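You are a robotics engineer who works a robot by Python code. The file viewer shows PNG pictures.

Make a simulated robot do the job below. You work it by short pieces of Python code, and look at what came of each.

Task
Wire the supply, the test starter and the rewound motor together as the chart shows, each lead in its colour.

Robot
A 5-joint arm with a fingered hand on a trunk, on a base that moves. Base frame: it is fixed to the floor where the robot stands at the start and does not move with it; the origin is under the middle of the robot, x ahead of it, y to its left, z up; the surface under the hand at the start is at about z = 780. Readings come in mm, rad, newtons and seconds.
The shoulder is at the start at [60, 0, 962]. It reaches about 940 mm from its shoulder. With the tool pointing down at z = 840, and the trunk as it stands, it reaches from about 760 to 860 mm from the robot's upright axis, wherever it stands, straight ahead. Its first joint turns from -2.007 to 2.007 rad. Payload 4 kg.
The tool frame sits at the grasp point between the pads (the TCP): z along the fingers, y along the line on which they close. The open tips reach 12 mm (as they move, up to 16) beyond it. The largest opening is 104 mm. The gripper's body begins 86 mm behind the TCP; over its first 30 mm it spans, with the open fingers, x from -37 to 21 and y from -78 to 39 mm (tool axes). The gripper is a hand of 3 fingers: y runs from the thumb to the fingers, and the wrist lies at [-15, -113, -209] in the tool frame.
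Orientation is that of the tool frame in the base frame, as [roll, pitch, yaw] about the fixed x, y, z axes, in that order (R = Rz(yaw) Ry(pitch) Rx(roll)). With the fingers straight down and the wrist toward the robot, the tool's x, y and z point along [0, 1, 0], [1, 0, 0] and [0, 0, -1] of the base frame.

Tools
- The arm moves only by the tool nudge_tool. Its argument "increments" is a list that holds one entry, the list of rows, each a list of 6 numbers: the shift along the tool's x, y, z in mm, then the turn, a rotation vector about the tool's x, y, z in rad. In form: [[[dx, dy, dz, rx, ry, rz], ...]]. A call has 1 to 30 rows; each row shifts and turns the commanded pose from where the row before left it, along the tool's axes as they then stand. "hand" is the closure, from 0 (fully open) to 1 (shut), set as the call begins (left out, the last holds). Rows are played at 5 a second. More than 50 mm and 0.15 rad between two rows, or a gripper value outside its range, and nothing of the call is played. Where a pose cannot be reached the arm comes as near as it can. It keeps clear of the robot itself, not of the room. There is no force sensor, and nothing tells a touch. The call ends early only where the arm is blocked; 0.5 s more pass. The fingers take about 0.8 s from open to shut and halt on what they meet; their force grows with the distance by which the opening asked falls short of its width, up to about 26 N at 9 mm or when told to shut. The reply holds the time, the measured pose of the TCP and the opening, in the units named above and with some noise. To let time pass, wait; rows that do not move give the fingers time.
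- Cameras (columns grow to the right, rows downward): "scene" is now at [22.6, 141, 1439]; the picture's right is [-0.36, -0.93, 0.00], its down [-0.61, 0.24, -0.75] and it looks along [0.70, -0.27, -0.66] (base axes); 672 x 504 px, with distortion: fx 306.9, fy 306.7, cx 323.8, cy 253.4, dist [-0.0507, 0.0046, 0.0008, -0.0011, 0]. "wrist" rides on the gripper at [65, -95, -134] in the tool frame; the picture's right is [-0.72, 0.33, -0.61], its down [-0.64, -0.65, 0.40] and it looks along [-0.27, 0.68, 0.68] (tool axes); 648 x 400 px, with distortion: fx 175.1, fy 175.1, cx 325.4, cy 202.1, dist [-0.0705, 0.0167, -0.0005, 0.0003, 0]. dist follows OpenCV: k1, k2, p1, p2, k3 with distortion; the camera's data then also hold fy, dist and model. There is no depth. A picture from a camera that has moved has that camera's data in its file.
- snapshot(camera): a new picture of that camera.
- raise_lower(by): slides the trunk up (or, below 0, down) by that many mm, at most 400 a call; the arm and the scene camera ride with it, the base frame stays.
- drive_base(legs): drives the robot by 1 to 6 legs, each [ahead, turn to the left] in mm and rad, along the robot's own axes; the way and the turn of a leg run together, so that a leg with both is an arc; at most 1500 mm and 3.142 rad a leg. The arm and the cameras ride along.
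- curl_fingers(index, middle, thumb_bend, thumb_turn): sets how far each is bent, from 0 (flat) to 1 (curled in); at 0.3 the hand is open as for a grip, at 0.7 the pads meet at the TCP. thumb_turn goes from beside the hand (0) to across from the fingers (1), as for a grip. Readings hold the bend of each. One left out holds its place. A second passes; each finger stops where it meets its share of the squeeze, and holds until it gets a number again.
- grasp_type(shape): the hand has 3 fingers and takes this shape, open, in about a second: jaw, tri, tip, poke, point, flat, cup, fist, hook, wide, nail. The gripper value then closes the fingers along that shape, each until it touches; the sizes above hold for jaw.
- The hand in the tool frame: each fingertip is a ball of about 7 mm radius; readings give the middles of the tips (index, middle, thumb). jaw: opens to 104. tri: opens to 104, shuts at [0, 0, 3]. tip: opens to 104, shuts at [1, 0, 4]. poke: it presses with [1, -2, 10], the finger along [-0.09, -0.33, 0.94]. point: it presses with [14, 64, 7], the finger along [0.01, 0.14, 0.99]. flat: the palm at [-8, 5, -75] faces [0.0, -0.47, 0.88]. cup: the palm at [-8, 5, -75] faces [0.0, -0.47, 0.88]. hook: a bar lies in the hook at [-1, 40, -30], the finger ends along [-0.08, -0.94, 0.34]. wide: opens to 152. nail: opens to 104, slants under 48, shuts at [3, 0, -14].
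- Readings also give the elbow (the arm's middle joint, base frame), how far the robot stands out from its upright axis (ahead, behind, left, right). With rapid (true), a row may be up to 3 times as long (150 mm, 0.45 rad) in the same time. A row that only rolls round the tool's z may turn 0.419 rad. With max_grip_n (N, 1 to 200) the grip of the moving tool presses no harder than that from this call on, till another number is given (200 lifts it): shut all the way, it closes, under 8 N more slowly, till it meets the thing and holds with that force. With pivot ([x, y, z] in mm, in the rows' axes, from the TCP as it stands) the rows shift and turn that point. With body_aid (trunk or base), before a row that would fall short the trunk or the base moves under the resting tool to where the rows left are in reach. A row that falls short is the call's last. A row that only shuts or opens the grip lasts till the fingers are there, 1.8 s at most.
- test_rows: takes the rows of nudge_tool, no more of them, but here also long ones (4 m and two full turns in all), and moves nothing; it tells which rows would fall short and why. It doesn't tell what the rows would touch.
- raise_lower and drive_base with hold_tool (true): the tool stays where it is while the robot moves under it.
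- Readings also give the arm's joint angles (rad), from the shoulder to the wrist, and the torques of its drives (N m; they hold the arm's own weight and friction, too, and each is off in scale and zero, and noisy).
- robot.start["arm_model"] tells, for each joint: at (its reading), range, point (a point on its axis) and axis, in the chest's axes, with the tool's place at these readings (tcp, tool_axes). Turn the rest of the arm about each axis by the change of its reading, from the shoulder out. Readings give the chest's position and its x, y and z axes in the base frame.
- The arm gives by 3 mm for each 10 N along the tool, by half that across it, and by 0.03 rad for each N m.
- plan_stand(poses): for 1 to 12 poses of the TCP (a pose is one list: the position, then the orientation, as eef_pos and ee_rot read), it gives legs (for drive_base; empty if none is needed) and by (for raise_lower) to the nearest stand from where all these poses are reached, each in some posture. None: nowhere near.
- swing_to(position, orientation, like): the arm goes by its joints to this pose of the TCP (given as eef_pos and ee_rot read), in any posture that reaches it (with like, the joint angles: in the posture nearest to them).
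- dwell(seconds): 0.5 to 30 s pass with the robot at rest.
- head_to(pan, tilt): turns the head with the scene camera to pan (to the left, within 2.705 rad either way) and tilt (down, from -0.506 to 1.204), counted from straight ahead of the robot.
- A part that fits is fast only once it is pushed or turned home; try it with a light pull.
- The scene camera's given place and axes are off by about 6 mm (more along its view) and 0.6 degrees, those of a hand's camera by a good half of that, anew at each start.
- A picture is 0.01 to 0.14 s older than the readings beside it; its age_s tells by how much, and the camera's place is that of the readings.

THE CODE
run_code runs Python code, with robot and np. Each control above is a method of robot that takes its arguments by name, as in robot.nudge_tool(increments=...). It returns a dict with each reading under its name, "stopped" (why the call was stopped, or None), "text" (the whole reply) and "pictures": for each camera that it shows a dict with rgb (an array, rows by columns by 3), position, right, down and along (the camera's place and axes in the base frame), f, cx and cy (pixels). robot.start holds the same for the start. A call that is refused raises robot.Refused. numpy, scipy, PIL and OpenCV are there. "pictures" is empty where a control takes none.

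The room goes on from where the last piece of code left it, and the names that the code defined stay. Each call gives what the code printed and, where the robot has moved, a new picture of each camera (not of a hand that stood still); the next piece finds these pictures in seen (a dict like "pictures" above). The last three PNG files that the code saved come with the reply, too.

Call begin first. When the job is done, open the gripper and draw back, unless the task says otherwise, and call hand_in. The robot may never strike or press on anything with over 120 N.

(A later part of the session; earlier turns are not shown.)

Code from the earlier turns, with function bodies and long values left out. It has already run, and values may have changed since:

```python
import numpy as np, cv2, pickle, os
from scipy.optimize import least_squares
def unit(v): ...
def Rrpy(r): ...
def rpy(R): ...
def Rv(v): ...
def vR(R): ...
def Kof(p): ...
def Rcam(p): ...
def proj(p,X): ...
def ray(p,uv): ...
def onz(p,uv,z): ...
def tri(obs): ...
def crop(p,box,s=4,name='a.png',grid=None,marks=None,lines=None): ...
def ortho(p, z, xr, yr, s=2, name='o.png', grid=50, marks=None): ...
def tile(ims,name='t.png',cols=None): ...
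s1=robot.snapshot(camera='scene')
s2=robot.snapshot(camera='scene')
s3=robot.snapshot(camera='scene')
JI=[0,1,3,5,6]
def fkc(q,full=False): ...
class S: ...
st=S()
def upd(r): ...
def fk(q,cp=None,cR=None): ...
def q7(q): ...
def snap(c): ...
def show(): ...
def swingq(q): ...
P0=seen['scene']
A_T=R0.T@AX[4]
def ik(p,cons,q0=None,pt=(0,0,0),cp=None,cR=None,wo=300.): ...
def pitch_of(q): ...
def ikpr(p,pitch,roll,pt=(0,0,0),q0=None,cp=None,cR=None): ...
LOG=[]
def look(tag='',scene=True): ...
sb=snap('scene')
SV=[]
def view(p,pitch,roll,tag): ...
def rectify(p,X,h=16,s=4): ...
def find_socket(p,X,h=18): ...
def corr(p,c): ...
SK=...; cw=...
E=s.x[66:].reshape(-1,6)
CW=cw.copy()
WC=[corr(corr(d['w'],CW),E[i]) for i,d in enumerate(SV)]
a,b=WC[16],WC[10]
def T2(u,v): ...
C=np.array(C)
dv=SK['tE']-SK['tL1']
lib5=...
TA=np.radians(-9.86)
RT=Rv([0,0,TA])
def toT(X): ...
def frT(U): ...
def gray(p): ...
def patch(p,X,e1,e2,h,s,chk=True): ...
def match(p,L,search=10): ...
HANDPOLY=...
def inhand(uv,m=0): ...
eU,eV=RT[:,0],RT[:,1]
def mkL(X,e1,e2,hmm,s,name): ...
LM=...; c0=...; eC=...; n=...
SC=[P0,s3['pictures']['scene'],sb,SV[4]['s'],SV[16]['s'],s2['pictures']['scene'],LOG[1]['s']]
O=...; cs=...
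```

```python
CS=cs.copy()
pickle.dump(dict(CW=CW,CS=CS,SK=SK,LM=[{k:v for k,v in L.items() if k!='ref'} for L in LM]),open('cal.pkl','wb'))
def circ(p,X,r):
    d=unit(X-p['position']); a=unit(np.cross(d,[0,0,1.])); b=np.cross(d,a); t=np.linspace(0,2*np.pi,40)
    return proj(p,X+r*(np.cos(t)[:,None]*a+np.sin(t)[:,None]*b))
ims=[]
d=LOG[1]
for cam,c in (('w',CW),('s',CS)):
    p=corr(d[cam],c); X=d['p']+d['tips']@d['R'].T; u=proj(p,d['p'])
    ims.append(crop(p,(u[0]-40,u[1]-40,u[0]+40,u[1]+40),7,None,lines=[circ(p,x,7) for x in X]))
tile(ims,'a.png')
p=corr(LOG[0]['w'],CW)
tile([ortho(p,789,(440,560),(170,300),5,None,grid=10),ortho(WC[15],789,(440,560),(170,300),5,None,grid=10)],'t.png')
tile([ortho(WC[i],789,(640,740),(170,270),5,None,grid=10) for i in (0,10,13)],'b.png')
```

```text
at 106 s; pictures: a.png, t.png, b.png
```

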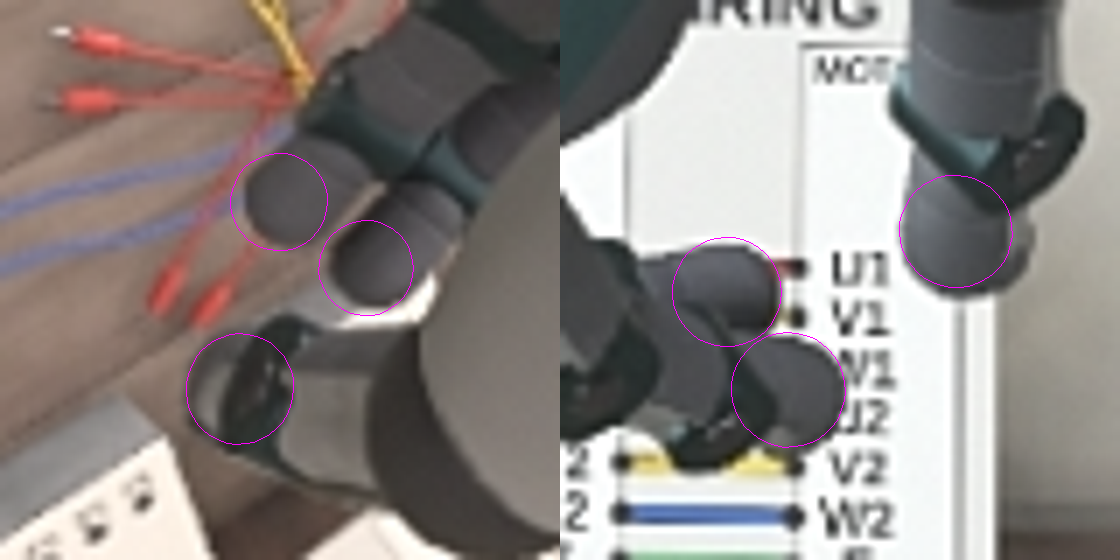

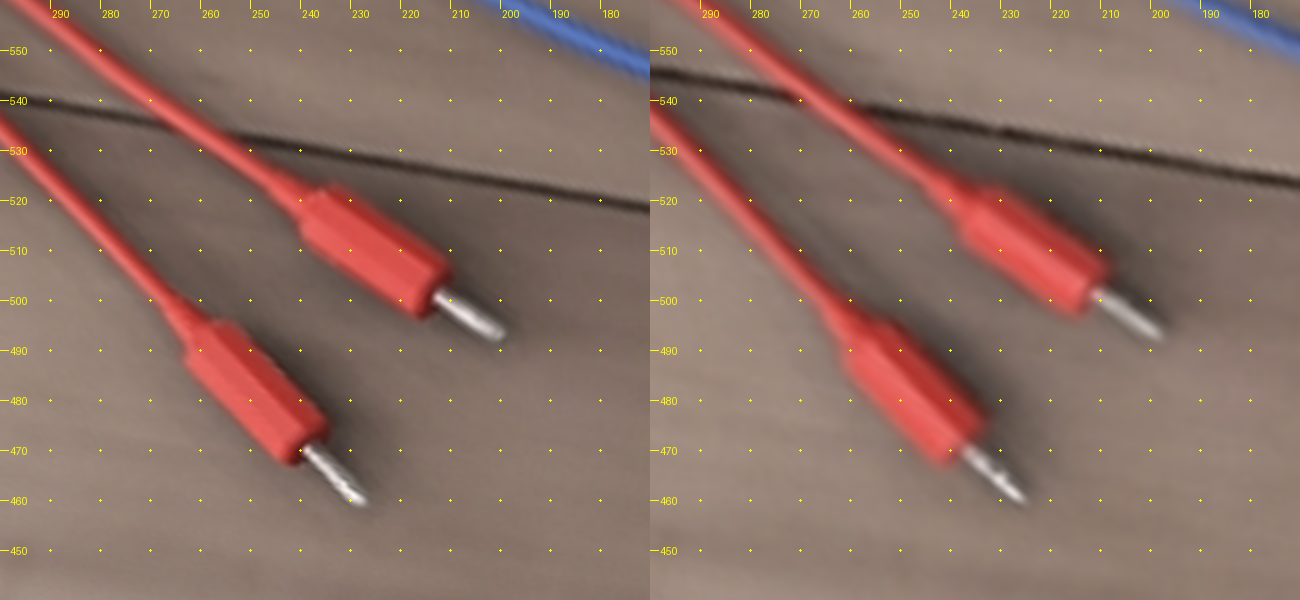

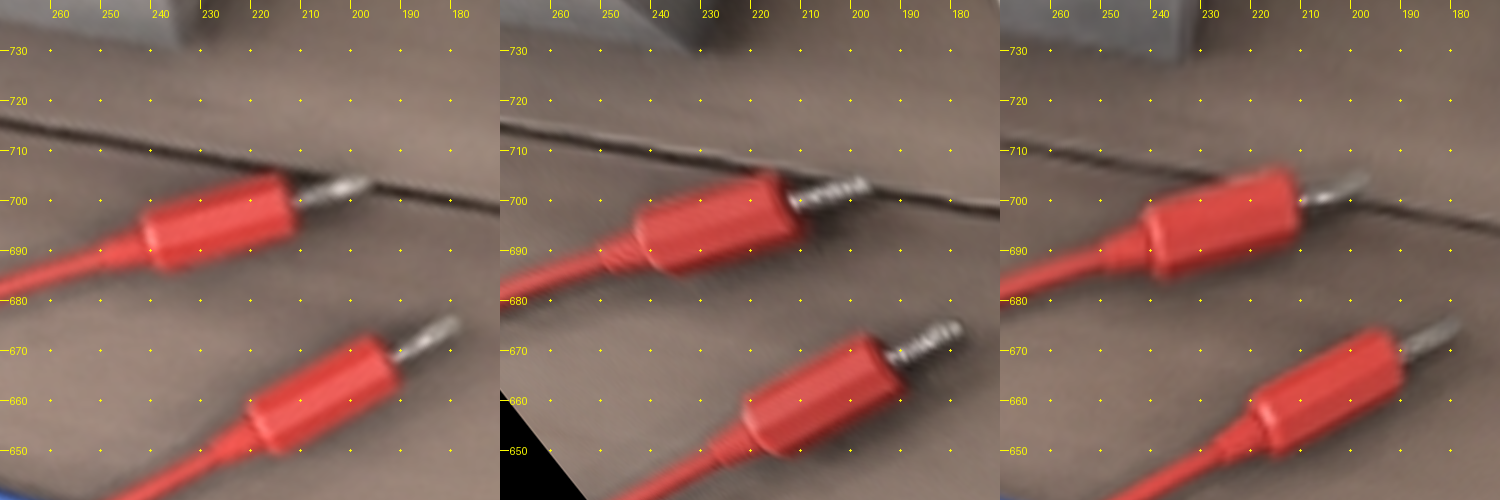

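```python
lib6 = r'''
ZT=782.5
if not hasattr(st,'G'): st.G=np.zeros(4)      # odometry -> map: x,y,z,yaw
def gR(): return Rv([0,0,st.G[3]])
def toM(X): return np.array(X,float)@gR().T+st.G[:3]
def toO(X): return (np.array(X,float)-st.G[:3])@gR()
def camM(p,c):
    q=corr(p,c); R=gR(); q['position']=toM(q['position'])
    for k in ('right','down','along'): q[k]=R@q[k]
    return q
def upd(r):
    if 'eef_pos' in r:
        R=gR(); st.r=r; st.p=toM(r['eef_pos']); st.R=R@Rrpy(r['ee_rot']); st.q=np.array(r['joint angles'])[JI]
        st.cp=toM(r['chest position']); u,s,v=np.linalg.svd(np.array(r['chest axes']).T); st.cR=R@u@v
        b=np.array(r['robot x, y, heading'],float); st.base=np.r_[toM([b[0],b[1],0])[:2],b[2]+st.G[3]]
        st.tips=np.array(r['fingertips']); st.w=r['width']; st.tau=np.array(r['joint torques'])[JI]
        if r.get('stopped'): print('STOPPED:',r['stopped'])
    return r
def wcam(): return camM(snap('wrist'),CW)
def scam(): return camM(snap('scene'),CS)
def lm_obs(p,search=8,thr=.85):
    o=[(L,)+match(p,L,search) for L in LM]; return [x for x in o if x[2]>thr]
def localize(p,search=6,sp=1.0,sr=.003,o=None,verbose=False):
    o=lm_obs(p,search) if o is None else o
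    if len(o)<3: return p,None
    X=np.array([x[0]['X'] for x in o]); U=np.array([x[1] for x in o])
    f=lambda c:np.r_[((proj(corr(p,c),X)-U)/.15).ravel(),c[:3]/sp*.5,c[3:]/sr*.5]
    s=least_squares(f,np.zeros(6),loss='soft_l1',x_scale=[1,1,1,.002,.002,.002])
    r=np.abs(proj(corr(p,s.x),X)-U).max(1); g=r<.6
    if g.sum()>=3 and not g.all():
        X=X[g]; U=U[g]; s=least_squares(f,s.x,loss='soft_l1',x_scale=[1,1,1,.002,.002,.002])
    q=corr(p,s.x)
    if verbose: print('loc n',len(X),'res',np.median(r).round(2),'dpos',q['position']-p['position'],'drot',Rcam(p)@s.x[3:]*1000)
    return q,len(X)
def swingq(q):
    p,R=fk(q); r=upd(robot.swing_to(position=toO(p).tolist(),orientation=rpy(gR().T@R).tolist(),like=q7(q))); st.qc=np.array(q); return r
def rows_for(qs,q0=None):
    p0,R0_=fkc(st.qc if q0 is None else q0); rows=[]
    for q in qs:
        p,R=fkc(q); rows.append(np.r_[R0_.T@(p-p0),vR(R0_.T@R)].tolist()); p0,R0_=p,R
    return rows
def follow(qs,**kw):
    for i in range(0,len(qs),30):
        part=qs[i:i+30]; r=upd(robot.nudge_tool(increments=[rows_for(part)],**kw)); st.qc=np.array(part[-1])
        if r['stopped']:
            print(r['text'][:600]); raise RuntimeError('stopped')
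    return r
def linepath(q1,step=20,astep=.1,q0=None,pt=(0,0,0)):
    q0=st.qc if q0 is None else q0; pt=np.array(pt,float)
    p0,Ra=fk(q0); p1,Rb=fk(q1); p0=p0+Ra@pt; p1=p1+Rb@pt
    ang=abs(pitch_of(q1)-pitch_of(q0))+abs(q1[4]-q0[4])+abs(q1[0]-q0[0])*.5
    n=int(max(np.ceil(np.linalg.norm(p1-p0)/step-1e-6),np.ceil(ang/astep),1)); qs=[]; q=q0
    for t in np.arange(1,n+1)/n:
        q,e=ikpr(p0+(p1-p0)*t,pitch_of(q0)*(1-t)+pitch_of(q1)*t,q0[4]*(1-t)+q1[4]*t,pt=pt,q0=q)
        if e>.5: raise RuntimeError('path unreachable t=%.2f e=%.1f %s'%(t,e,q))
        qs.append(q)
    return qs
def line(q1,step=20,astep=.1,pt=(0,0,0),**kw): return follow(linepath(q1,step,astep,pt=pt),**kw)
def shift(d,step=20,**kw):
    q,e=ikpr(fk(st.qc)[0]+np.array(d,float),pitch_of(st.qc),st.qc[4],q0=st.qc); assert e<.5,(q,e); return line(q,step,**kw)
def hand(h,n=3,**kw): return upd(robot.nudge_tool(increments=[[[0]*6]*n],hand=h,**kw))
def err(): p,R=fk(st.qc); return np.r_[st.p-p,vR(st.R@R.T)*1000]
def wait(s=.5): return upd(robot.dwell(seconds=s))
'''
open('lib6.py','w').write(lib6); exec(lib6)
q,e=ikpr([690,-20,930],2.15,0.6); swingq(q); wait()
ref=None
for d in [(0,0,0),(0,0,0),(.5,0,0),(.5,0,0),(-.5,0,0),(0,.5,0),(0,.5,0),(0,-.5,0),(0,0,-1),(0,0,-1),(0,0,1),(20,0,0),(-20,0,0),(0,0,-10)]:
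    shift(d); w=wcam(); wl,n=localize(w); 
    Rw=Rcam(wl)@Rcam(w).T; ptrue=wl['position']+Rw@(st.p-w['position'])
    print(d,'read-cmd',err().round(1),'true-cmd',(ptrue-fk(st.qc)[0]).round(2),n)
```

```text
(0, 0, 0) read-cmd [ 0.1  1.1 -0.3  0.9 -0.2 -2.1] true-cmd [ 0.57  1.13 -1.31] 49
(0, 0, 0) read-cmd [ 0.1  1.  -0.2  0.9 -0.2 -2.1] true-cmd [ 0.58  1.   -1.21] 49
(0.5, 0, 0) read-cmd [-0.4  1.  -0.3  0.9 -0.2 -2.2] true-cmd [ 0.08  1.   -1.32] 49
(0.5, 0, 0) read-cmd [-0.3 -0.1  0.3  1.8 -0.7 -1.3] true-cmd [-1.03 -1.07  0.55] 48
(-0.5, 0, 0) read-cmd [ 0.2  0.   0.2  1.8 -0.6 -1.2] true-cmd [-0.51 -0.91  0.46] 48
(0, 0.5, 0) read-cmd [ 0.1 -0.5  0.2  1.8 -0.6 -2. ] true-cmd [-0.57 -1.41  0.47] 48
(0, 0.5, 0) read-cmd [ 0.1 -1.   0.3  1.8 -0.6 -2.8] true-cmd [-0.57 -1.93  0.59] 48
(0, -0.5, 0) read-cmd [ 0.1 -0.5  0.3  1.8 -0.6 -2. ] true-cmd [-0.54 -1.42  0.55] 48
(0, 0, -1) read-cmd [ 0.8  0.1 -0.2  1.8 -0.6 -2. ] true-cmd [ 0.64 -1.23 -0.72] 48
(0, 0, -1) read-cmd [ 0.4  0.  -0.6  1.8 -0.7 -2. ] true-cmd [ 0.12 -1.03 -0.97] 48
(0, 0, 1) read-cmd [ 0.2 -1.   0.9  1.8 -0.7 -2. ] true-cmd [ 1.23 -1.24  0.27] 48
(20, 0, 0) read-cmd [-0.2 -0.7 -0.8  3.   0.1 -1. ] true-cmd [ 0.7  -1.83 -2.14] 47
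(-20, 0, 0) read-cmd [ 0.5 -0.5 -0.2  1.2  0.2 -0.5] true-cmd [ 0.49 -1.21 -0.11] 48
(0, 0, -10) read-cmd [ 0.3 -0.7  0.5  0.4 -0.9 -3.5] true-cmd [-0.05 -1.97  1.09] 46
at 114 s; pictures: scene, wrist
```

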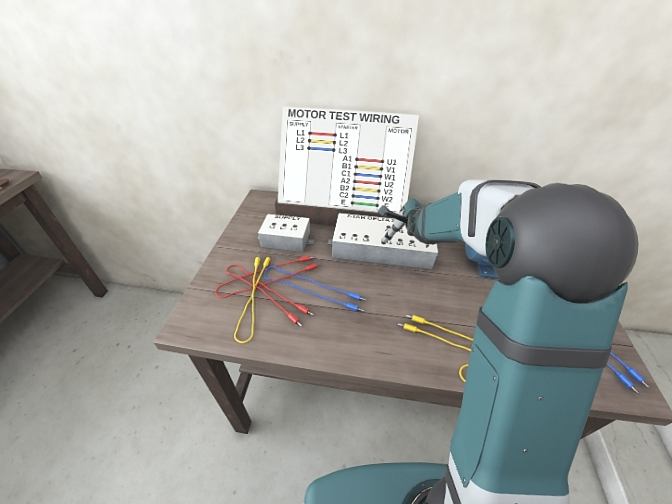

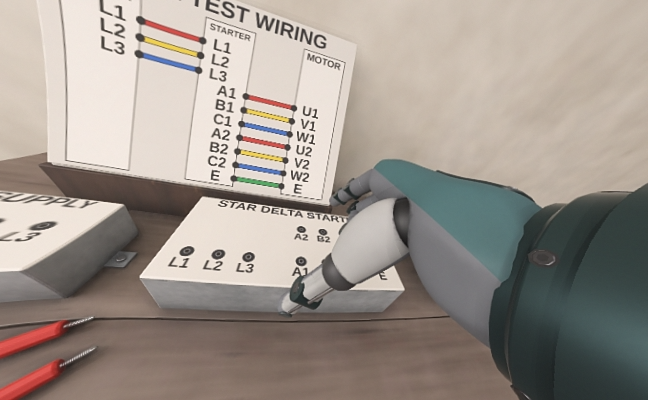

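```python
q,e=ikpr([560,-120,1000],2.6,0.0); line(q,40,.12)
q,e=ikpr([440,-330,900],2.8,0.0); line(q,40,.12); wait(); w1=wcam()
q,e=ikpr([420,-520,900],2.7,0.0); line(q,40,.12); wait(); w2=wcam()
ortho(w1,786,(250,600),(-600,20),2.2,'a.png'); ortho(w2,786,(230,650),(-680,-300),2.2,'b.png')
```

```text
at 121 s; pictures: scene, wrist, a.png, b.png
```

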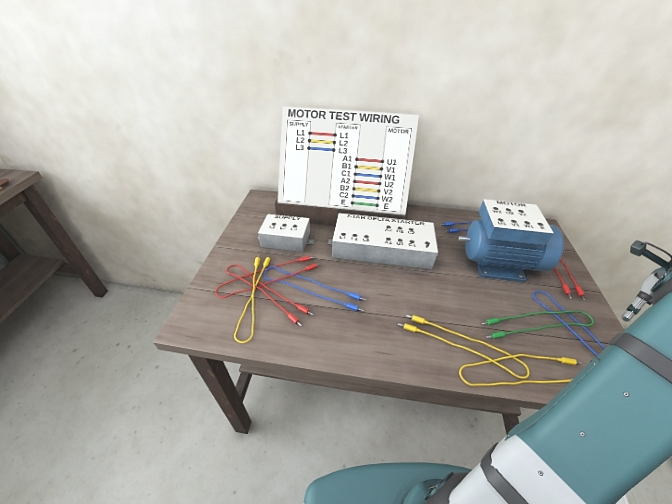

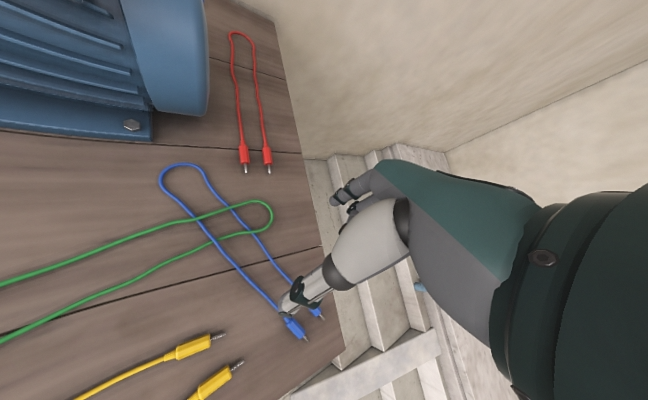

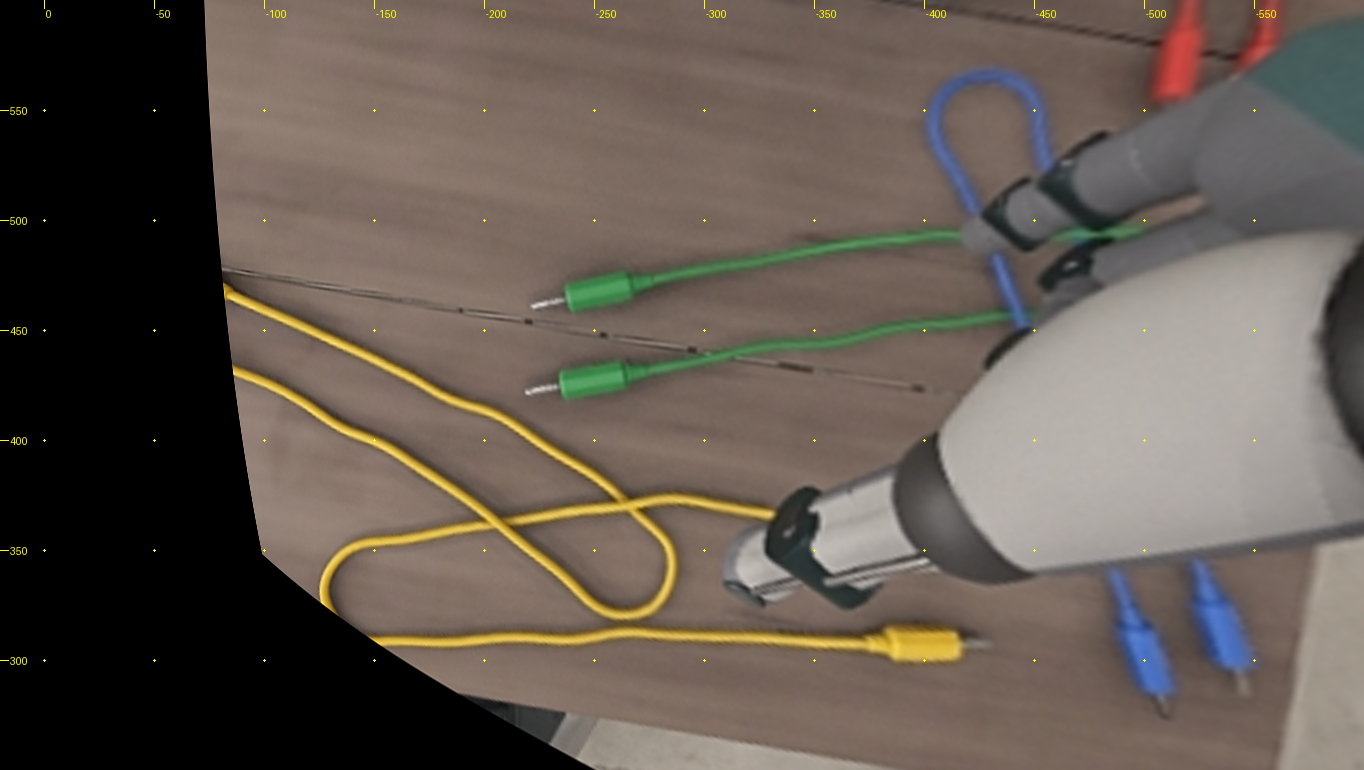

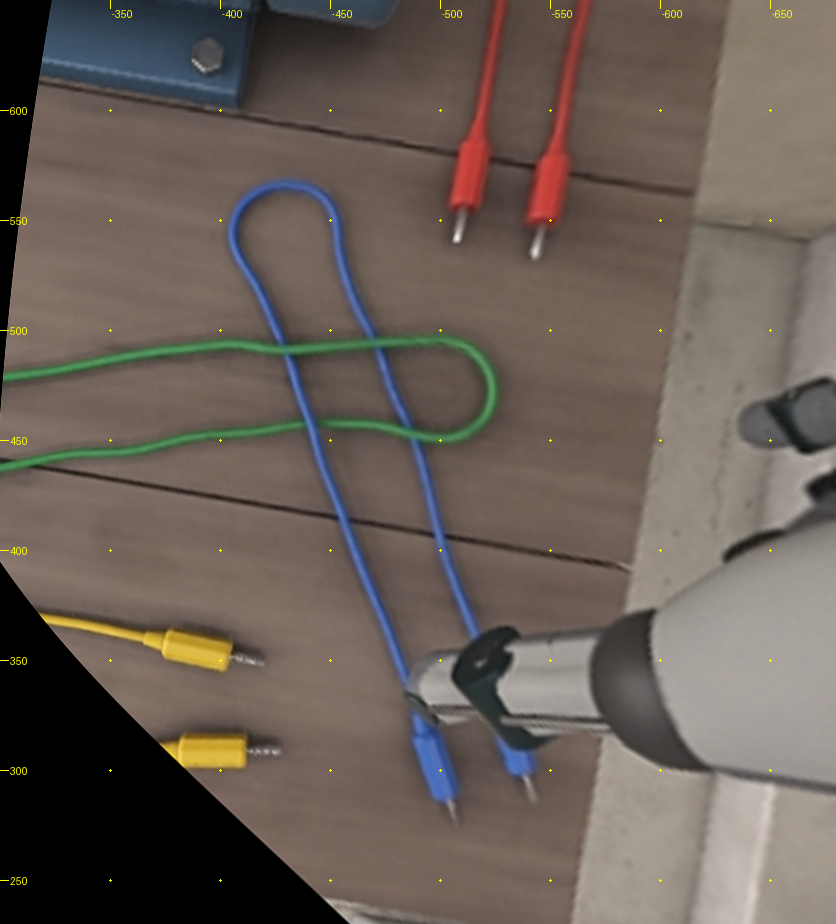

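```python
def orthoT(p,z,ur,vr,s=2,name='o.png',grid=50,marks=None):
    q=dict(p)
    for k in ('position','right','down','along'): q[k]=toT(p[k])
    return ortho(q,z,ur,vr,s,name,grid,None if marks is None else [toT(m) for m in marks])
sbc=corr(sb,CS); s1c=corr(s1['pictures']['scene'],CS); P0c=corr(P0,CS); s2c=corr(s2['pictures']['scene'],CS)
print('leg L',toT(onz(sbc,(257,271),0)),toT(onz(sbc,(246,271),0)))
print('table corners',toT(onz(P0c,(63,389),ZT)),toT(onz(P0c,(137,198),ZT)),toT(onz(P0c,(438,167),ZT)),toT(onz(w2,(345,348),ZT)))
print('leg R',toT(onz(s1c,(960-672,441),0)))
print('stairs',toT(onz(s1c,(1062-672,388),0)),toT(onz(s1c,(965-672,352),0)),toT(onz(s1c,(1160-672,400),0)))
print('left tables',toT(onz(sbc,(95,150),0)),toT(onz(sbc,(12,305),0)),toT(onz(sbc,(165,482),0)),toT(onz(s2c,(44,428),780)))
print('carriage',[onz(sbc,u,845) for u in ((310,297),(370,283),(305,395),(490,392))])
print({k:toT(v).round(0).tolist() for k,v in SK.items()})
orthoT(P0c,786,(270,1020),(-560,680),1.25,'o.png')
crop(LOG[1]['w'],(0,0,260,260),3,'a.png',grid=20)
```

```text
leg L [360.661 554.995   0.   ] [351.7   606.901   0.   ]
table corners [318.41  640.153 782.5  ] [1002.054  640.172  782.5  ] [1006.301 -516.861  782.5  ] [ 314.83  -513.724  782.5  ]
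leg R [ 362.757 -431.598    0.   ]
stairs [  22.365 -875.078    0.   ] [ 581.743 -859.809    0.   ] [ -443.897 -1012.424     0.   ]
left tables [ 914.287 1670.634   -0.   ] [  -8.35  1678.694   -0.   ] [-541.373  703.974    0.   ] [-483.275  764.689  780.   ]
carriage [array([127.158, 196.806, 845.   ]), array([153.232,  85.84 , 845.   ]), array([-37.146, 203.038, 845.   ]), array([ -37.099, -106.424,  845.   ])]
{'sL1': [730.0, 458.0, 842.0], 'sL3': [730.0, 390.0, 842.0], 'tL1': [705.0, 236.0, 852.0], 'tL3': [705.0, 168.0, 852.0], 'A1': [705.0, 104.0, 852.0], 'A2': [762.0, 104.0, 852.0], 'C2': [762.0, 36.0, 852.0], 'tE': [705.0, -8.0, 853.0], 'U1': [707.0, -174.0, 957.0], 'mE': [707.0, -276.0, 957.0], 'W2': [760.0, -174.0, 957.0], 'sL2': [730.0, 424.0, 842.0], 'tL2': [705.0, 202.0, 852.0], 'B2': [762.0, 70.0, 852.0], 'B1': [705.0, 70.0, 853.0], 'C1': [705.0, 36.0, 853.0], 'V1': [707.0, -208.0, 957.0], 'W1': [707.0, -242.0, 957.0], 'U2': [760.0, -208.0, 957.0], 'V2': [760.0, -242.0, 957.0]}
at 121 s; pictures: o.png, a.png
```

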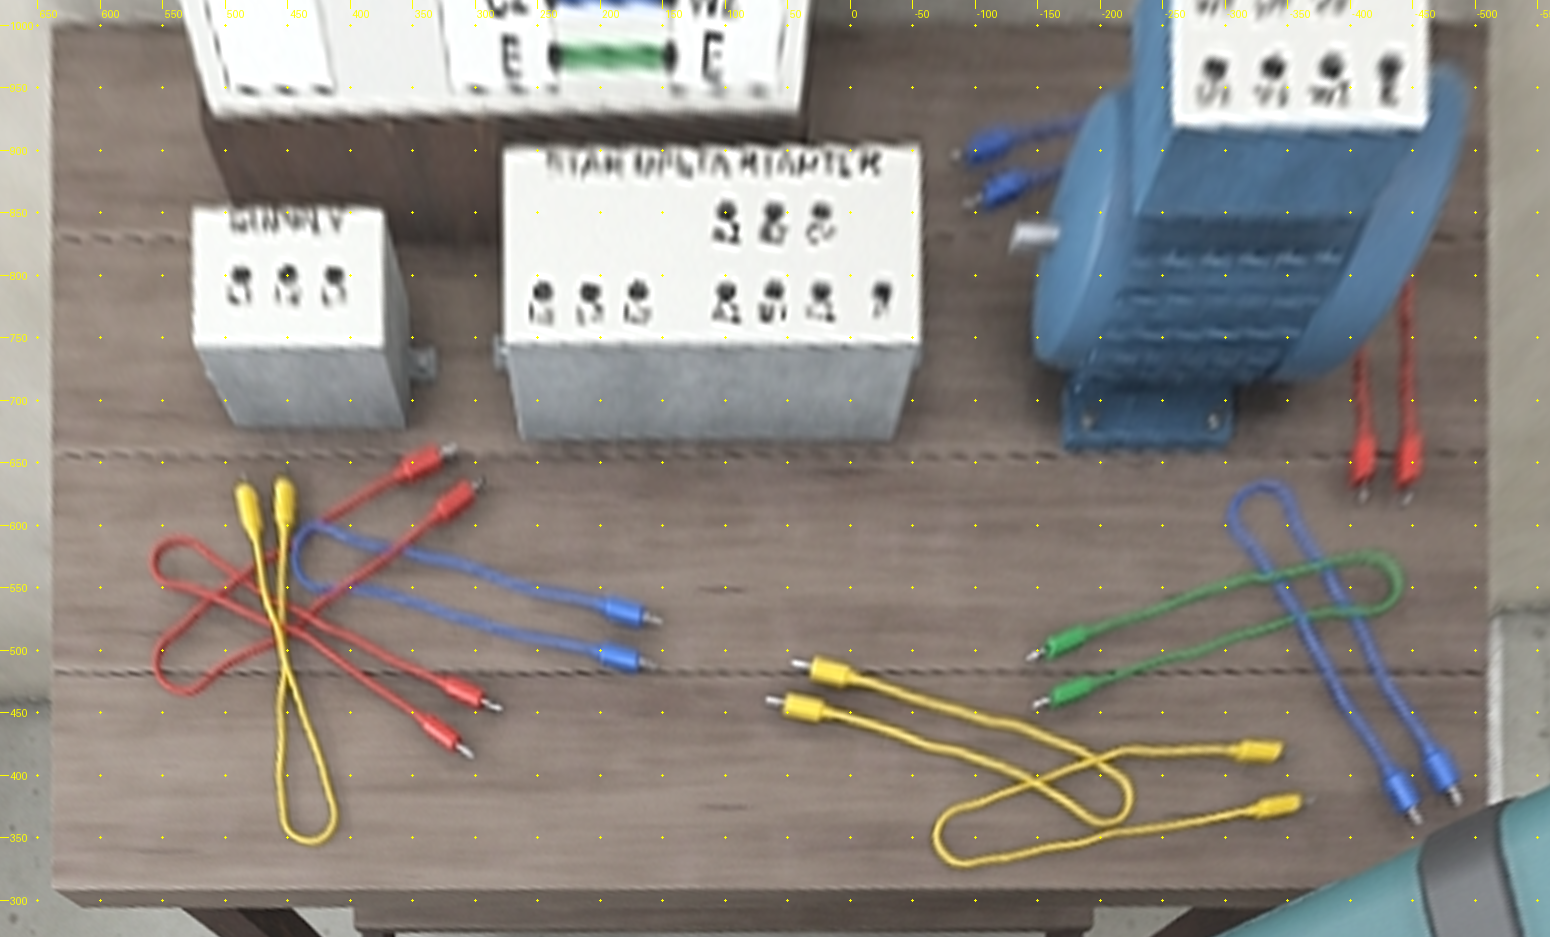

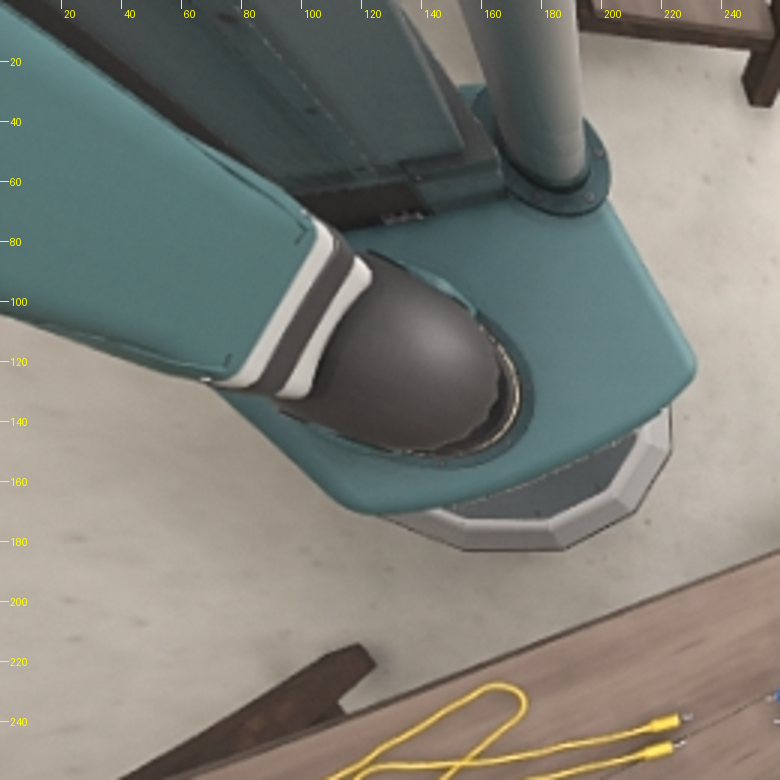

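```python
SK={k:toT(v) for k,v in SK.items()}
for L in LM:
    for k in ('X','e1','e2'): L[k]=toT(L[k])
    L.pop('ref',None)
st.G=np.array([0,0,0,-TA]); upd(st.r)
pickle.dump(dict(CW=CW,CS=CS,SK=SK,LM=LM),open('cal.pkl','wb'))
lib7 = r'''
def wrap(a): return (a+np.pi)%(2*np.pi)-np.pi
def azv(a): return np.array([np.cos(a),np.sin(a),0.])
def head_at(X):
    v=st.cR.T@(np.array(X,float)-st.cp)-np.array([10,148,490])
    return upd(robot.head_to(pan=float(np.arctan2(v[1],v[0])),tilt=float(min(1.2,np.arctan2(-v[2],np.hypot(v[0],v[1]))))))
def reloc(verbose=True,cam='s'):
    """fit odometry->map (x,y,yaw) from the landmarks"""
    for search in (22,6):
        raw=snap('scene' if cam=='s' else 'wrist'); C=CS if cam=='s' else CW
        o=lm_obs(camM(raw,C),search,.8)
        if len(o)<8: print('reloc: few landmarks',len(o)); return False
        X=np.array([x[0]['X'] for x in o]); U=np.array([x[1] for x in o]); G0=st.G.copy()
        def f(g):
            st.G=G0+np.array([g[0],g[1],0,g[2]]); return (proj(camM(raw,C),X)-U).ravel()
        s=least_squares(f,np.zeros(3),loss='cauchy',f_scale=.3,x_scale=[1,1,.001]); f(s.x)
    upd(st.r)
    if verbose: print('reloc n',len(o),'res',np.median(abs(s.fun)).round(2),'G',st.G[:2].round(1),(st.G[3]+TA).round(4),'base',st.base)
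    return True
def drive(legs,**kw):
    legs=[[float(a),float(b)] for a,b in legs if abs(a)>1 or abs(b)>.004]
    if legs:
        r=upd(robot.drive_base(legs=legs,**kw))
        if r['stopped']: print(r['text'][:400])
def legs_to(x,y,h):
    d=np.array([x,y])-st.base[:2]; L=np.linalg.norm(d)
    if L<4: return [[0,wrap(h-st.base[2])]]
    a=np.arctan2(d[1],d[0]); opts=[]
    for sg,aa in ((1,a),(-1,wrap(a+np.pi))):
        t1=wrap(aa-st.base[2]); t2=wrap(h-aa); opts.append((abs(t1)+abs(t2)+(.01 if sg<0 else 0),[[0,t1],[sg*L,0],[0,t2]]))
    return min(opts,key=lambda o:o[0])[1]
def chest_at(x,y,h=0,z=None): return np.array([x,y,st.cp[2] if z is None else z])+Rv([0,0,h])@np.array([0,-.7,0]),Rv([0,0,h])
GP=np.array([0.4,-0.6,3.0])     # middle between index and thumb tips (tip shape)
def pvec(th): return np.array([np.cos(th),0,np.sin(th)])
def ik_pick(X,az,flip=False,cp=None,cR=None,pt=None):
    """y level and across the plug; returns q, tilt theta (pin towards +x tool), error"""
    pt=GP if pt is None else pt; e2=azv(az); e1=azv(az-np.pi/2)
    q0,_=ikpr(X,3.8 if flip else 2.3,-2.4 if flip else -0.7,pt=pt,cp=cp,cR=cR)
    best=None
    for r0 in ((-2.4,2.4) if flip else (-.7,.7)):
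        q0[4]=r0; q,e=ik(X,[((0,1,0),e1)],q0=q0,pt=pt,cp=cp,cR=cR)
        if best is None or e<best[1]-.01: best=(q,e)
    q,e=best; R=fk(q,cp,cR)[1]; l=R.T@e2
    return q,np.arctan2(l[2],l[0]),e
def ik_ins(X,pdir,pt,cp=None,cR=None,q0=None,down=(0,0,-1)):
    if q0 is None: q0,_=ikpr(X,np.pi/2+np.arcsin(np.clip(A_T@pdir,-1,1)),-1.57 ,pt=pt,cp=cp,cR=cR); 
    best=None
    for r0 in (q0[4],-q0[4]):
        q1=q0.copy(); q1[4]=r0; q,e=ik(X,[(pdir,down)],q0=q1,pt=pt,cp=cp,cR=cR)
        if best is None or e<best[1]-.01: best=(q,e)
    return best
'''
open('lib7.py','w').write(lib7); exec(lib7)
for y in (0,-100,-150,-200,-250):
    cp,cR=chest_at(0,y)
    q,th,e=ik_pick(np.array([482,14,790.]),np.radians(74),cp=cp,cR=cR); qi,ei=ik_ins(SK['B2'],pvec(th),GP+36*pvec(th),cp,cR)
    print(y,q,np.degrees(th).round(1),round(e,2),'ins',qi,round(ei,2))
q,e=ikpr([450,0,1080],2.5,0); swingq(q); show()
```

```text
0 [ 0.028  0.176  2.469 -0.174  0.317] 11.2 0.0 ins [-0.151  0.648  1.866 -0.788 -1.453] 0.0
-100 [-0.188  0.212  2.491 -0.301  0.599] 22.3 0.0 ins [-0.284  0.632  1.746 -0.499 -1.329] 0.0
-150 [-0.291  0.255  2.488 -0.398  0.742] 28.9 0.0 ins [-0.347  0.649  1.64  -0.322 -1.25 ] 0.0
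-200 [-0.388  0.319  2.476 -0.526  0.887] 36.5 0.0 ins [-0.406  0.69   1.491 -0.116 -1.153] 0.0
-250 [-0.479  0.41   2.453 -0.699  1.038] 45.6 0.0 ins [-0.46   0.769  1.277  0.132 -1.02 ] 0.0
t 123.7 p [ 467.144   -1.427 1080.1  ] rpy [-3.138 -0.001  1.506] q [ 0.236 -0.29   1.998  0.792  0.002] w 98.3 base [1.379 0.24  0.172] cz 964.6 stopped None
at 124 s; pictures: scene, wrist
```

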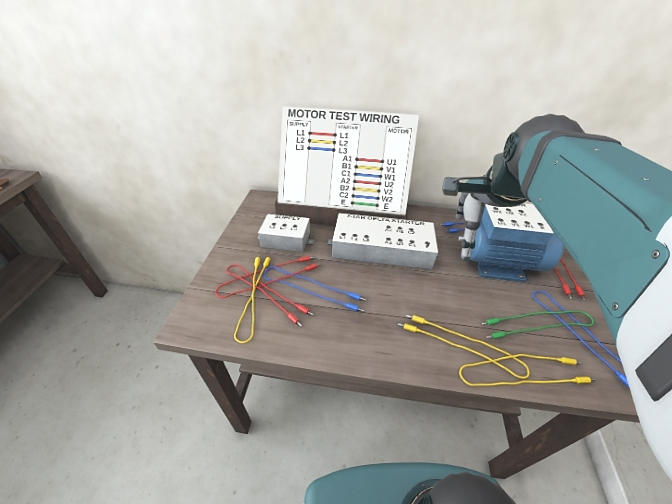

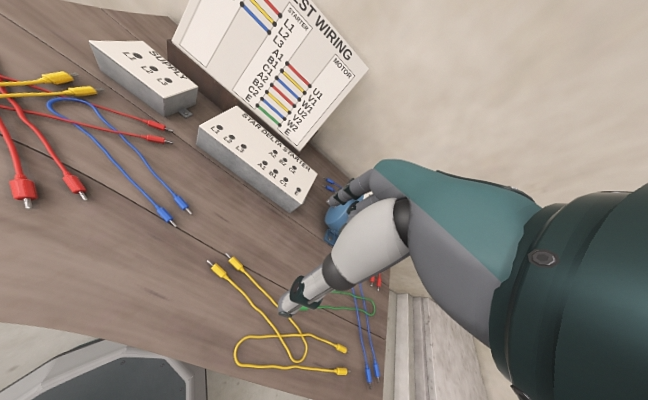

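```python
legs=legs_to(-40,-225,0); print(legs); drive(legs); show()
head_at([800,150,900]); reloc()
w=wcam(); localize(w,verbose=True)
print(st.r['stands out'])
```

```text
[[0, np.float64(1.2170204244680987)], [np.float64(-229.00914325417375), 0], [0, np.float64(-1.3891098887147395)]]
t 131.8 p [ 419.901 -305.407 1078.1  ] rpy [-3.136 -0.002  1.339] q [ 0.236 -0.288  1.997  0.792  0.003] w 98.3 base [ -40.643 -224.577    0.008] cz 965.3 stopped None
reloc n 65 res 0.07 G [-0.   0.5] -0.0004 base [ -40.749 -224.051    0.008]
loc n 18 res 0.05 dpos [ 0.919 -0.548  0.171] drot [1.549 0.057 1.282]
[527.0, 286.0, 326.0, 326.0]
at 133 s; pictures: scene, wrist
```

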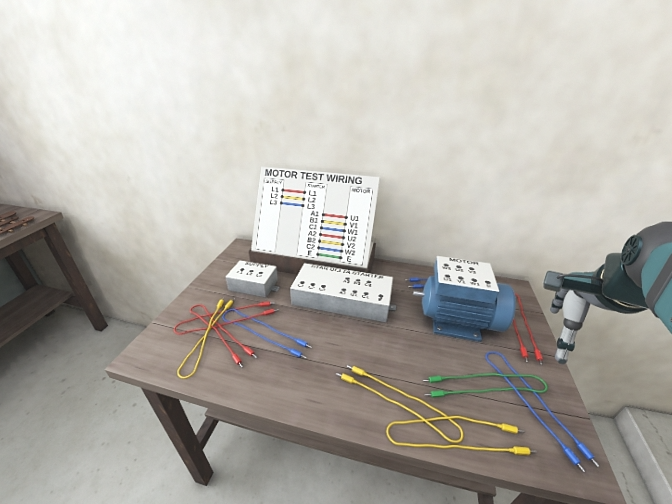

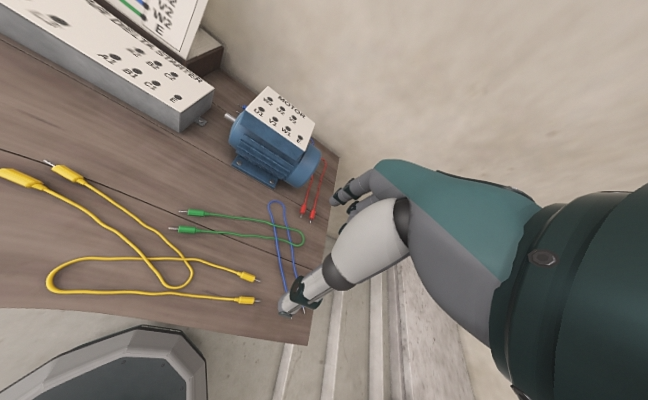

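```python
lib8 = r'''
from scipy.spatial import ConvexHull
BL,BR,PL=30.,5.8,16.      # barrel length, radius, pin length
ZP=788.3
def colmap(rgb,col):
    f=rgb.astype(np.float32); R,G,B=f[...,0],f[...,1],f[...,2]; s=f.max(2)+25
    if col=='y': v=(np.minimum(R,G*1.15)-B)/s
    if col=='r': v=(R-np.maximum(G,B))/s
    if col=='b': v=(B-R)/s
    if col=='g': v=(G-np.maximum(R,B))/s
    return v
def rings(F,d,spec,n=16):
    a=unit(np.cross(d,[.13,.21,.97] if abs(d[2])<.8 else [1,.1,0])); b=np.cross(d,a); t=np.arange(n)*2*np.pi/n
    c=np.cos(t)[:,None]*a+np.sin(t)[:,None]*b
    return np.concatenate([F+d*s+c*r for s,r in spec])
PARTS=dict(barrel=[(0,BR-1),(-1,BR),(-BL+1,BR),(-BL,BR-1)],relief=[(-BL,3.3),(-BL-10,2.3)],cable=[(-BL-10,2.),(-BL-22,2.)],pin=[(0,1.9),(PL-1.5,1.9),(PL,.8)])
def hull2(p,P):
    uv=proj(p,P); h=ConvexHull(uv); return uv[h.vertices],h.equations
def sdist(eq,px): return (px@eq[:,:2].T+eq[:,2]).max(1)
def outline(p,F,d,parts=('barrel','relief','pin')):
    out=[]
    for k in parts:
        v,_=hull2(p,rings(F,d,PARTS[k])); out.append(np.r_[v,v[:1]])
    return out
def plug_term(p,col,F,d,margin=4,mask=None):
    H,Wd=p['rgb'].shape[:2]; V=colmap(p['rgb'],col)
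    v,eq=hull2(p,rings(F,d,[(2,BR),(-BL-3,BR)])); x0,y0=np.maximum(v.min(0)-margin-1,0).astype(int); x1,y1=np.minimum(v.max(0)+margin+2,[Wd,H]).astype(int)
    xs,ys=np.meshgrid(np.arange(x0,x1),np.arange(y0,y1)); px=np.c_[xs.ravel(),ys.ravel()]
    px=px[sdist(eq,px)<margin]
    if mask is not None and len(px): px=px[mask(px)]
    val=V[px[:,1],px[:,0]]; hi=np.percentile(val,88); lo=np.percentile(val,25)
    y=np.clip((val-lo)/(hi-lo+1e-6),0,1)
    def f(F,d,w=.55):
        sd=np.min([sdist(hull2(p,rings(F,d,PARTS[k]))[1],px) for k in ('barrel','relief','cable')],0)
        return 1/(1+np.exp(np.clip(sd/w,-30,30)))-y
    return f
def fit_table(ps,col,X,az,masks=None,coarse=True):
    """X: middle of the barrel. returns middle, azimuth, rms"""
    x=np.array([X[0],X[1],az],float); masks=masks or [None]*len(ps)
    Fd=lambda x:(np.array([x[0],x[1],ZP])+azv(x[2])*BL/2,azv(x[2]))
    for margin,w in (((10,2.),(5,1.),(3.5,.55)) if coarse else ((4,.8),(3.5,.55))):
        T=[plug_term(p,col,*Fd(x),margin=margin,mask=m) for p,m in zip(ps,masks)]
        s=least_squares(lambda x:np.concatenate([t(*Fd(x),w=w) for t in T]),x,x_scale=[1,1,.05],diff_step=None,loss='soft_l1',f_scale=.3,max_nfev=30); x=s.x
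    return np.array([x[0],x[1],ZP]),x[2],np.sqrt((s.fun**2).mean())
def tipsW(): return st.p+st.tips@st.R.T
def circ(p,X,r):
    d=unit(X-p['position']); a=unit(np.cross(d,[0.01,0,1.])); b=np.cross(d,a); t=np.linspace(0,2*np.pi,40)
    return proj(p,X+r*(np.cos(t)[:,None]*a+np.sin(t)[:,None]*b))
def zoom(p,X,h=45,s=6,lines=None,marks=None):
    u=proj(p,X); return crop(p,(int(u[0])-h,int(u[1])-h,int(u[0])+h,int(u[1])+h),s,None,lines=lines,marks=marks)
def wloc(verbose=False):
    """wrist picture, placed by the landmarks; also the true tool pose"""
    w=wcam(); wl,n=localize(w,verbose=verbose); Rw=Rcam(wl)@Rcam(w).T
    st.pt=wl['position']+Rw@(st.p-w['position']); st.Rt=Rw@st.R; st.nl=n
    return wl
'''
open('lib8.py','w').write(lib8); exec(lib8)
s=scam(); X,az,e=fit_table([s],'y',[482,14],np.radians(74)); print(X,np.degrees(az),e)
G=X-azv(az)*3+[0,0,1.5]
q,th,e=ik_pick(G+[0,0,130],az); print(q,np.degrees(th),e); swingq(q)
hand(0.74)
q,th,e=ik_pick(G+[0,0,45],az); line(q); wait(); show(); print(st.tips)
w=wloc(True); X,az,e=fit_table([w],'y',X,az); print(X,np.degrees(az),e)
zoom(w,X,60,7,outline(w,X+azv(az)*15,azv(az))).save('a.png')
```

```text
[479.056  15.302 788.3  ] 77.27714962443804 0.2623549267501028
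[-0.4    0.071  2.232  0.002  0.825] 33.0671403529811 0.0015309196700643809
t 139.0 p [478.966  10.262 836.5  ] rpy [-3.139 -0.575  1.349] q [-0.401  0.271  2.299 -0.262  0.826] w 26.8 base [ -40.749 -224.051    0.008] cz 965.2999999999998 stopped None
[[  0.1  19.6   4.1]
 [ -7.9  -3.2 -46.3]
 [  0.  -20.9   2.5]]
loc n 26 res 0.06 dpos [-1.244 -0.394  1.278] drot [-0.28   2.134 -1.993]
[498.55   52.672 788.3  ] 92.68469736131422 0.499980822022297
at 139 s; pictures: scene, wrist, a.png
```

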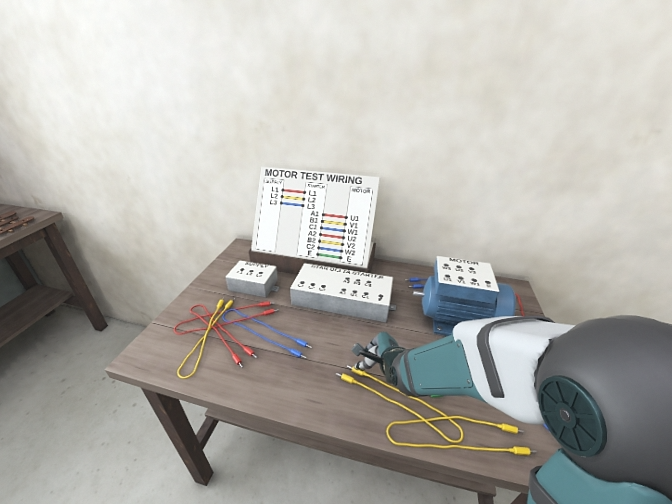

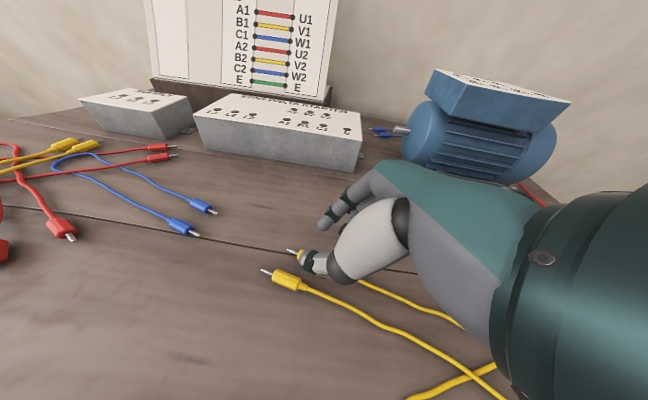

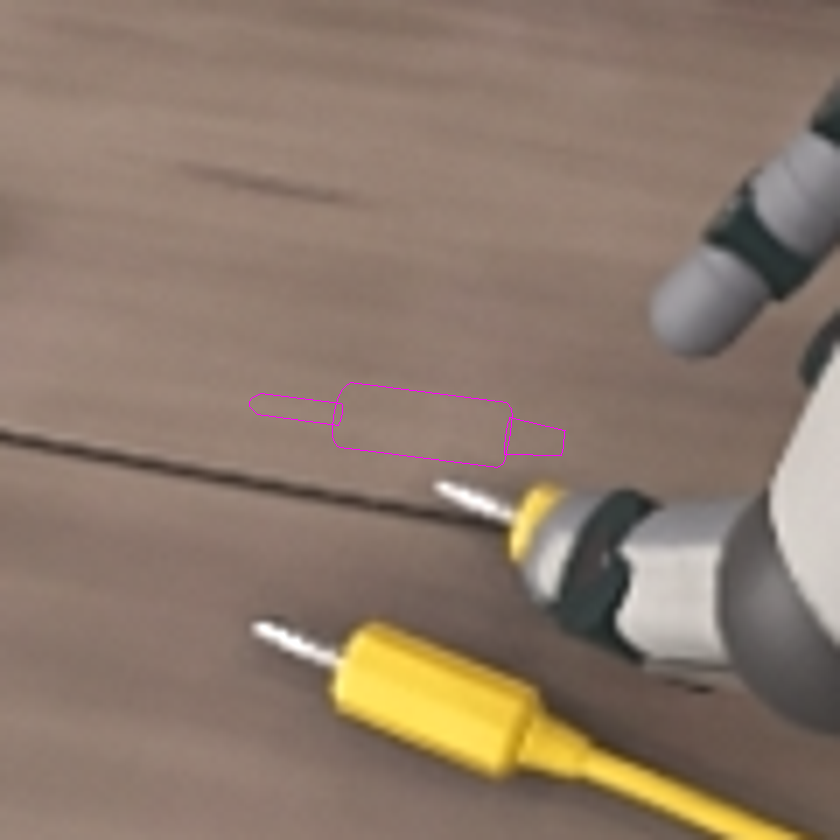

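```python
X,az=np.array([479,15.3,ZP]),np.radians(76); ws=[]
for off in (-azv(az)*45+[0,0,40], -azv(az)*50+azv(az-np.pi/2)*70+[0,0,70]):
    q,th,e=ik_pick(X+off,az); line(q); wait(); ws.append(wloc(True))
ims=[]
for w in ws:
    X1,az1,e=fit_table([w],'y',X,az); print(X1,np.degrees(az1),e)
    ims.append(zoom(w,X1,40,8,outline(w,X1+azv(az1)*15,azv(az1))))
tile(ims,'a.png')
# free fit of height, radius, length
x0=np.array([X1[0],X1[1],ZP,az1,0]); T=[plug_term(w,'y',X1+azv(az1)*15,azv(az1)) for w in ws]
def Fd(x): d=unit(azv(x[3])+[0,0,x[4]]); return x[:3]+d*15,d
for br,bl in ((5.5,30),(5.8,30),(6.1,30),(6.4,30),(6.1,29),(6.1,31)):
    PARTS['barrel']=[(0,br-1),(-1,br),(-bl+1,br),(-bl,br-1)]
    s=least_squares(lambda x:np.concatenate([t(*Fd(x)) for t in T]),x0,x_scale=[1,1,1,.05,.05]); print(br,bl,s.x,np.sqrt((s.fun**2).mean()))
```

```text
loc n 20 res 0.05 dpos [ 0.978 -0.345  1.011] drot [ 1.331  0.851 -0.582]
loc n 28 res 0.09 dpos [-0.894 -0.999  2.086] drot [-0.915  0.992  0.196]
[480.645  16.408 788.3  ] 75.65543657499106 0.18105656610719142
[480.406  16.677 788.3  ] 75.16321568543599 0.1675488077606764
5.5 30 [479.719  16.07  791.      1.324   0.045] 0.20931367037369836
5.8 30 [479.8    16.128 790.621   1.324   0.032] 0.17980308452949514
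6.1 30 [479.878  16.167 790.281   1.322   0.019] 0.15173775307578033
6.4 30 [479.979  16.228 789.926   1.323   0.008] 0.1272336699159016
6.1 29 [479.794  15.992 790.404   1.317  -0.004] 0.15859657581815814
6.1 31 [479.957  16.361 790.145   1.326   0.028] 0.14943760437249096
at 142 s; pictures: scene, wrist, a.png
```

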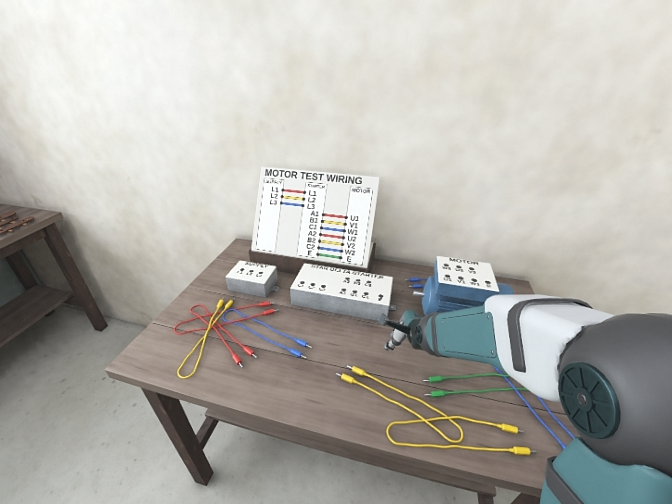

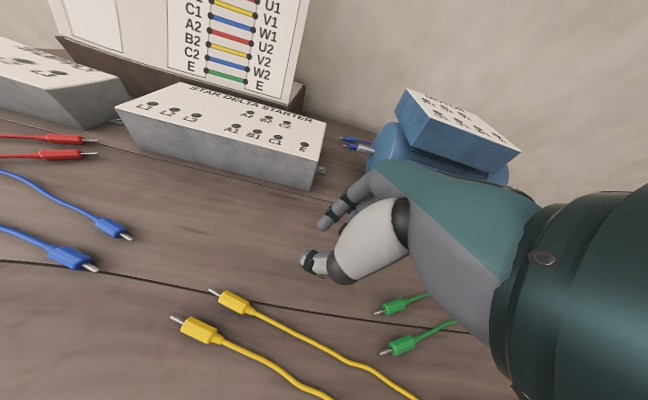

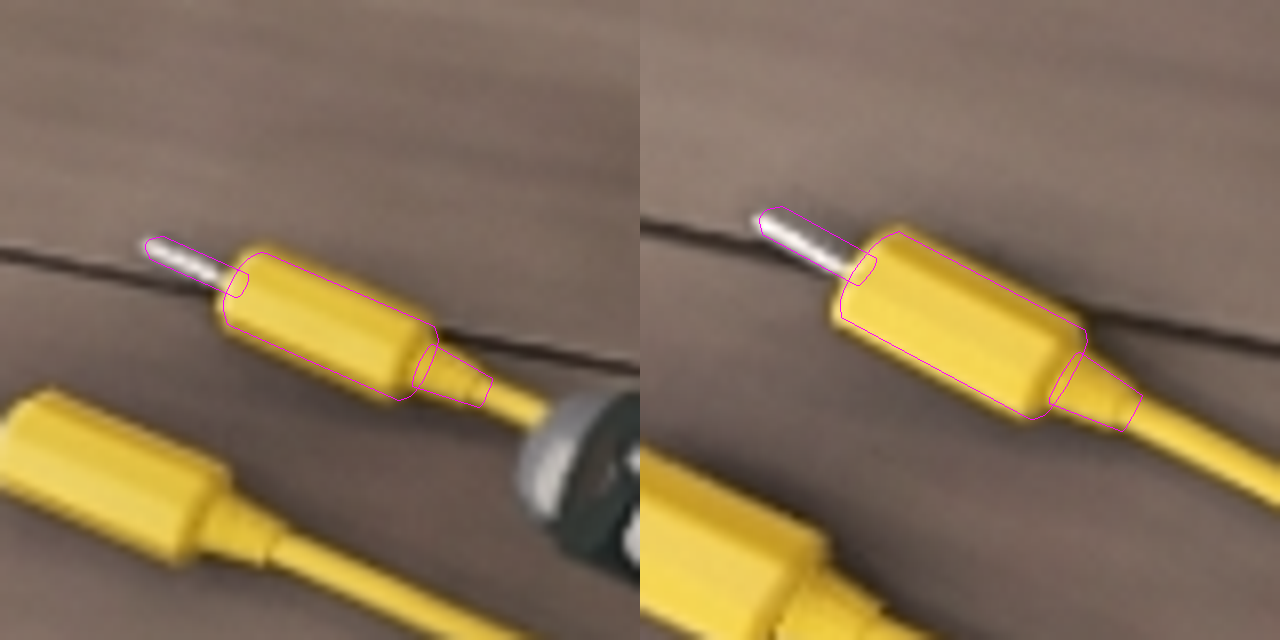

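```python
def colmap(rgb,col):
    f=rgb.astype(np.float32); R,G,B=f[...,0],f[...,1],f[...,2]
    return {'y':(R*.3+G*.7-B),'r':R-(G+B)/2,'b':B-R*.8-G*.2,'g':G-R*.7-B*.3}[col]
def plug_term(p,col,F,d,margin=4,mask=None):
    H,Wd=p['rgb'].shape[:2]; V=colmap(p['rgb'],col)
    v,eq=hull2(p,rings(F,d,[(2,BR),(-BL-3,BR)])); x0,y0=np.maximum(v.min(0)-margin-1,0).astype(int); x1,y1=np.minimum(v.max(0)+margin+2,[Wd,H]).astype(int)
    xs,ys=np.meshgrid(np.arange(x0,x1),np.arange(y0,y1)); px=np.c_[xs.ravel(),ys.ravel()]
    px=px[sdist(eq,px)<margin]
    if mask is not None and len(px): px=px[mask(px)]
    val=V[px[:,1],px[:,0]]; hi=np.percentile(val,90); lo=np.percentile(val,15)
    M=cv2.dilate(V,np.ones((5,5),np.uint8))[px[:,1],px[:,0]]; hi=np.maximum(M,lo+(hi-lo)*.6)
    y=np.clip(((val-lo)/(hi-lo+1e-6)-.5)*1.3+.5,0,1)
    def f(F,d,w=.55):
        sd=np.min([sdist(hull2(p,rings(F,d,PARTS[k]))[1],px) for k in ('barrel','relief','cable')],0)
        return 1/(1+np.exp(np.clip(sd/w,-30,30)))-y
    return f
PARTS['relief']=[(-30,3.8),(-40,2.6)]
for Xi,azi in ((X1,az1),(np.array([447,36,ZP]),np.radians(79))):
  Xi,azi,e=fit_table(ws,'y',Xi,azi)
  T=[plug_term(w,'y',Xi+azv(azi)*15,azv(azi)) for w in ws]
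  def f(x):
    br,bl=x[5],x[6]; PARTS['barrel']=[(0,br-1),(-1,br),(-bl+1,br),(-bl,br-1)]
    return np.concatenate([t(*Fd(x),w=.45) for t in T])
  s=least_squares(f,np.r_[Xi,azi,0,6.3,30],x_scale=[1,1,1,.05,.05,1,1]); print(s.x,np.sqrt((s.fun**2).mean()))
```

```text
[480.26   16.681 789.208   1.313  -0.042   6.513  29.072] 0.04299847937051516
[452.1    37.481 789.522   1.356  -0.018   6.446  28.905] 0.04026057210894862
at 142 s; pictures: none, as the robot has not moved
```

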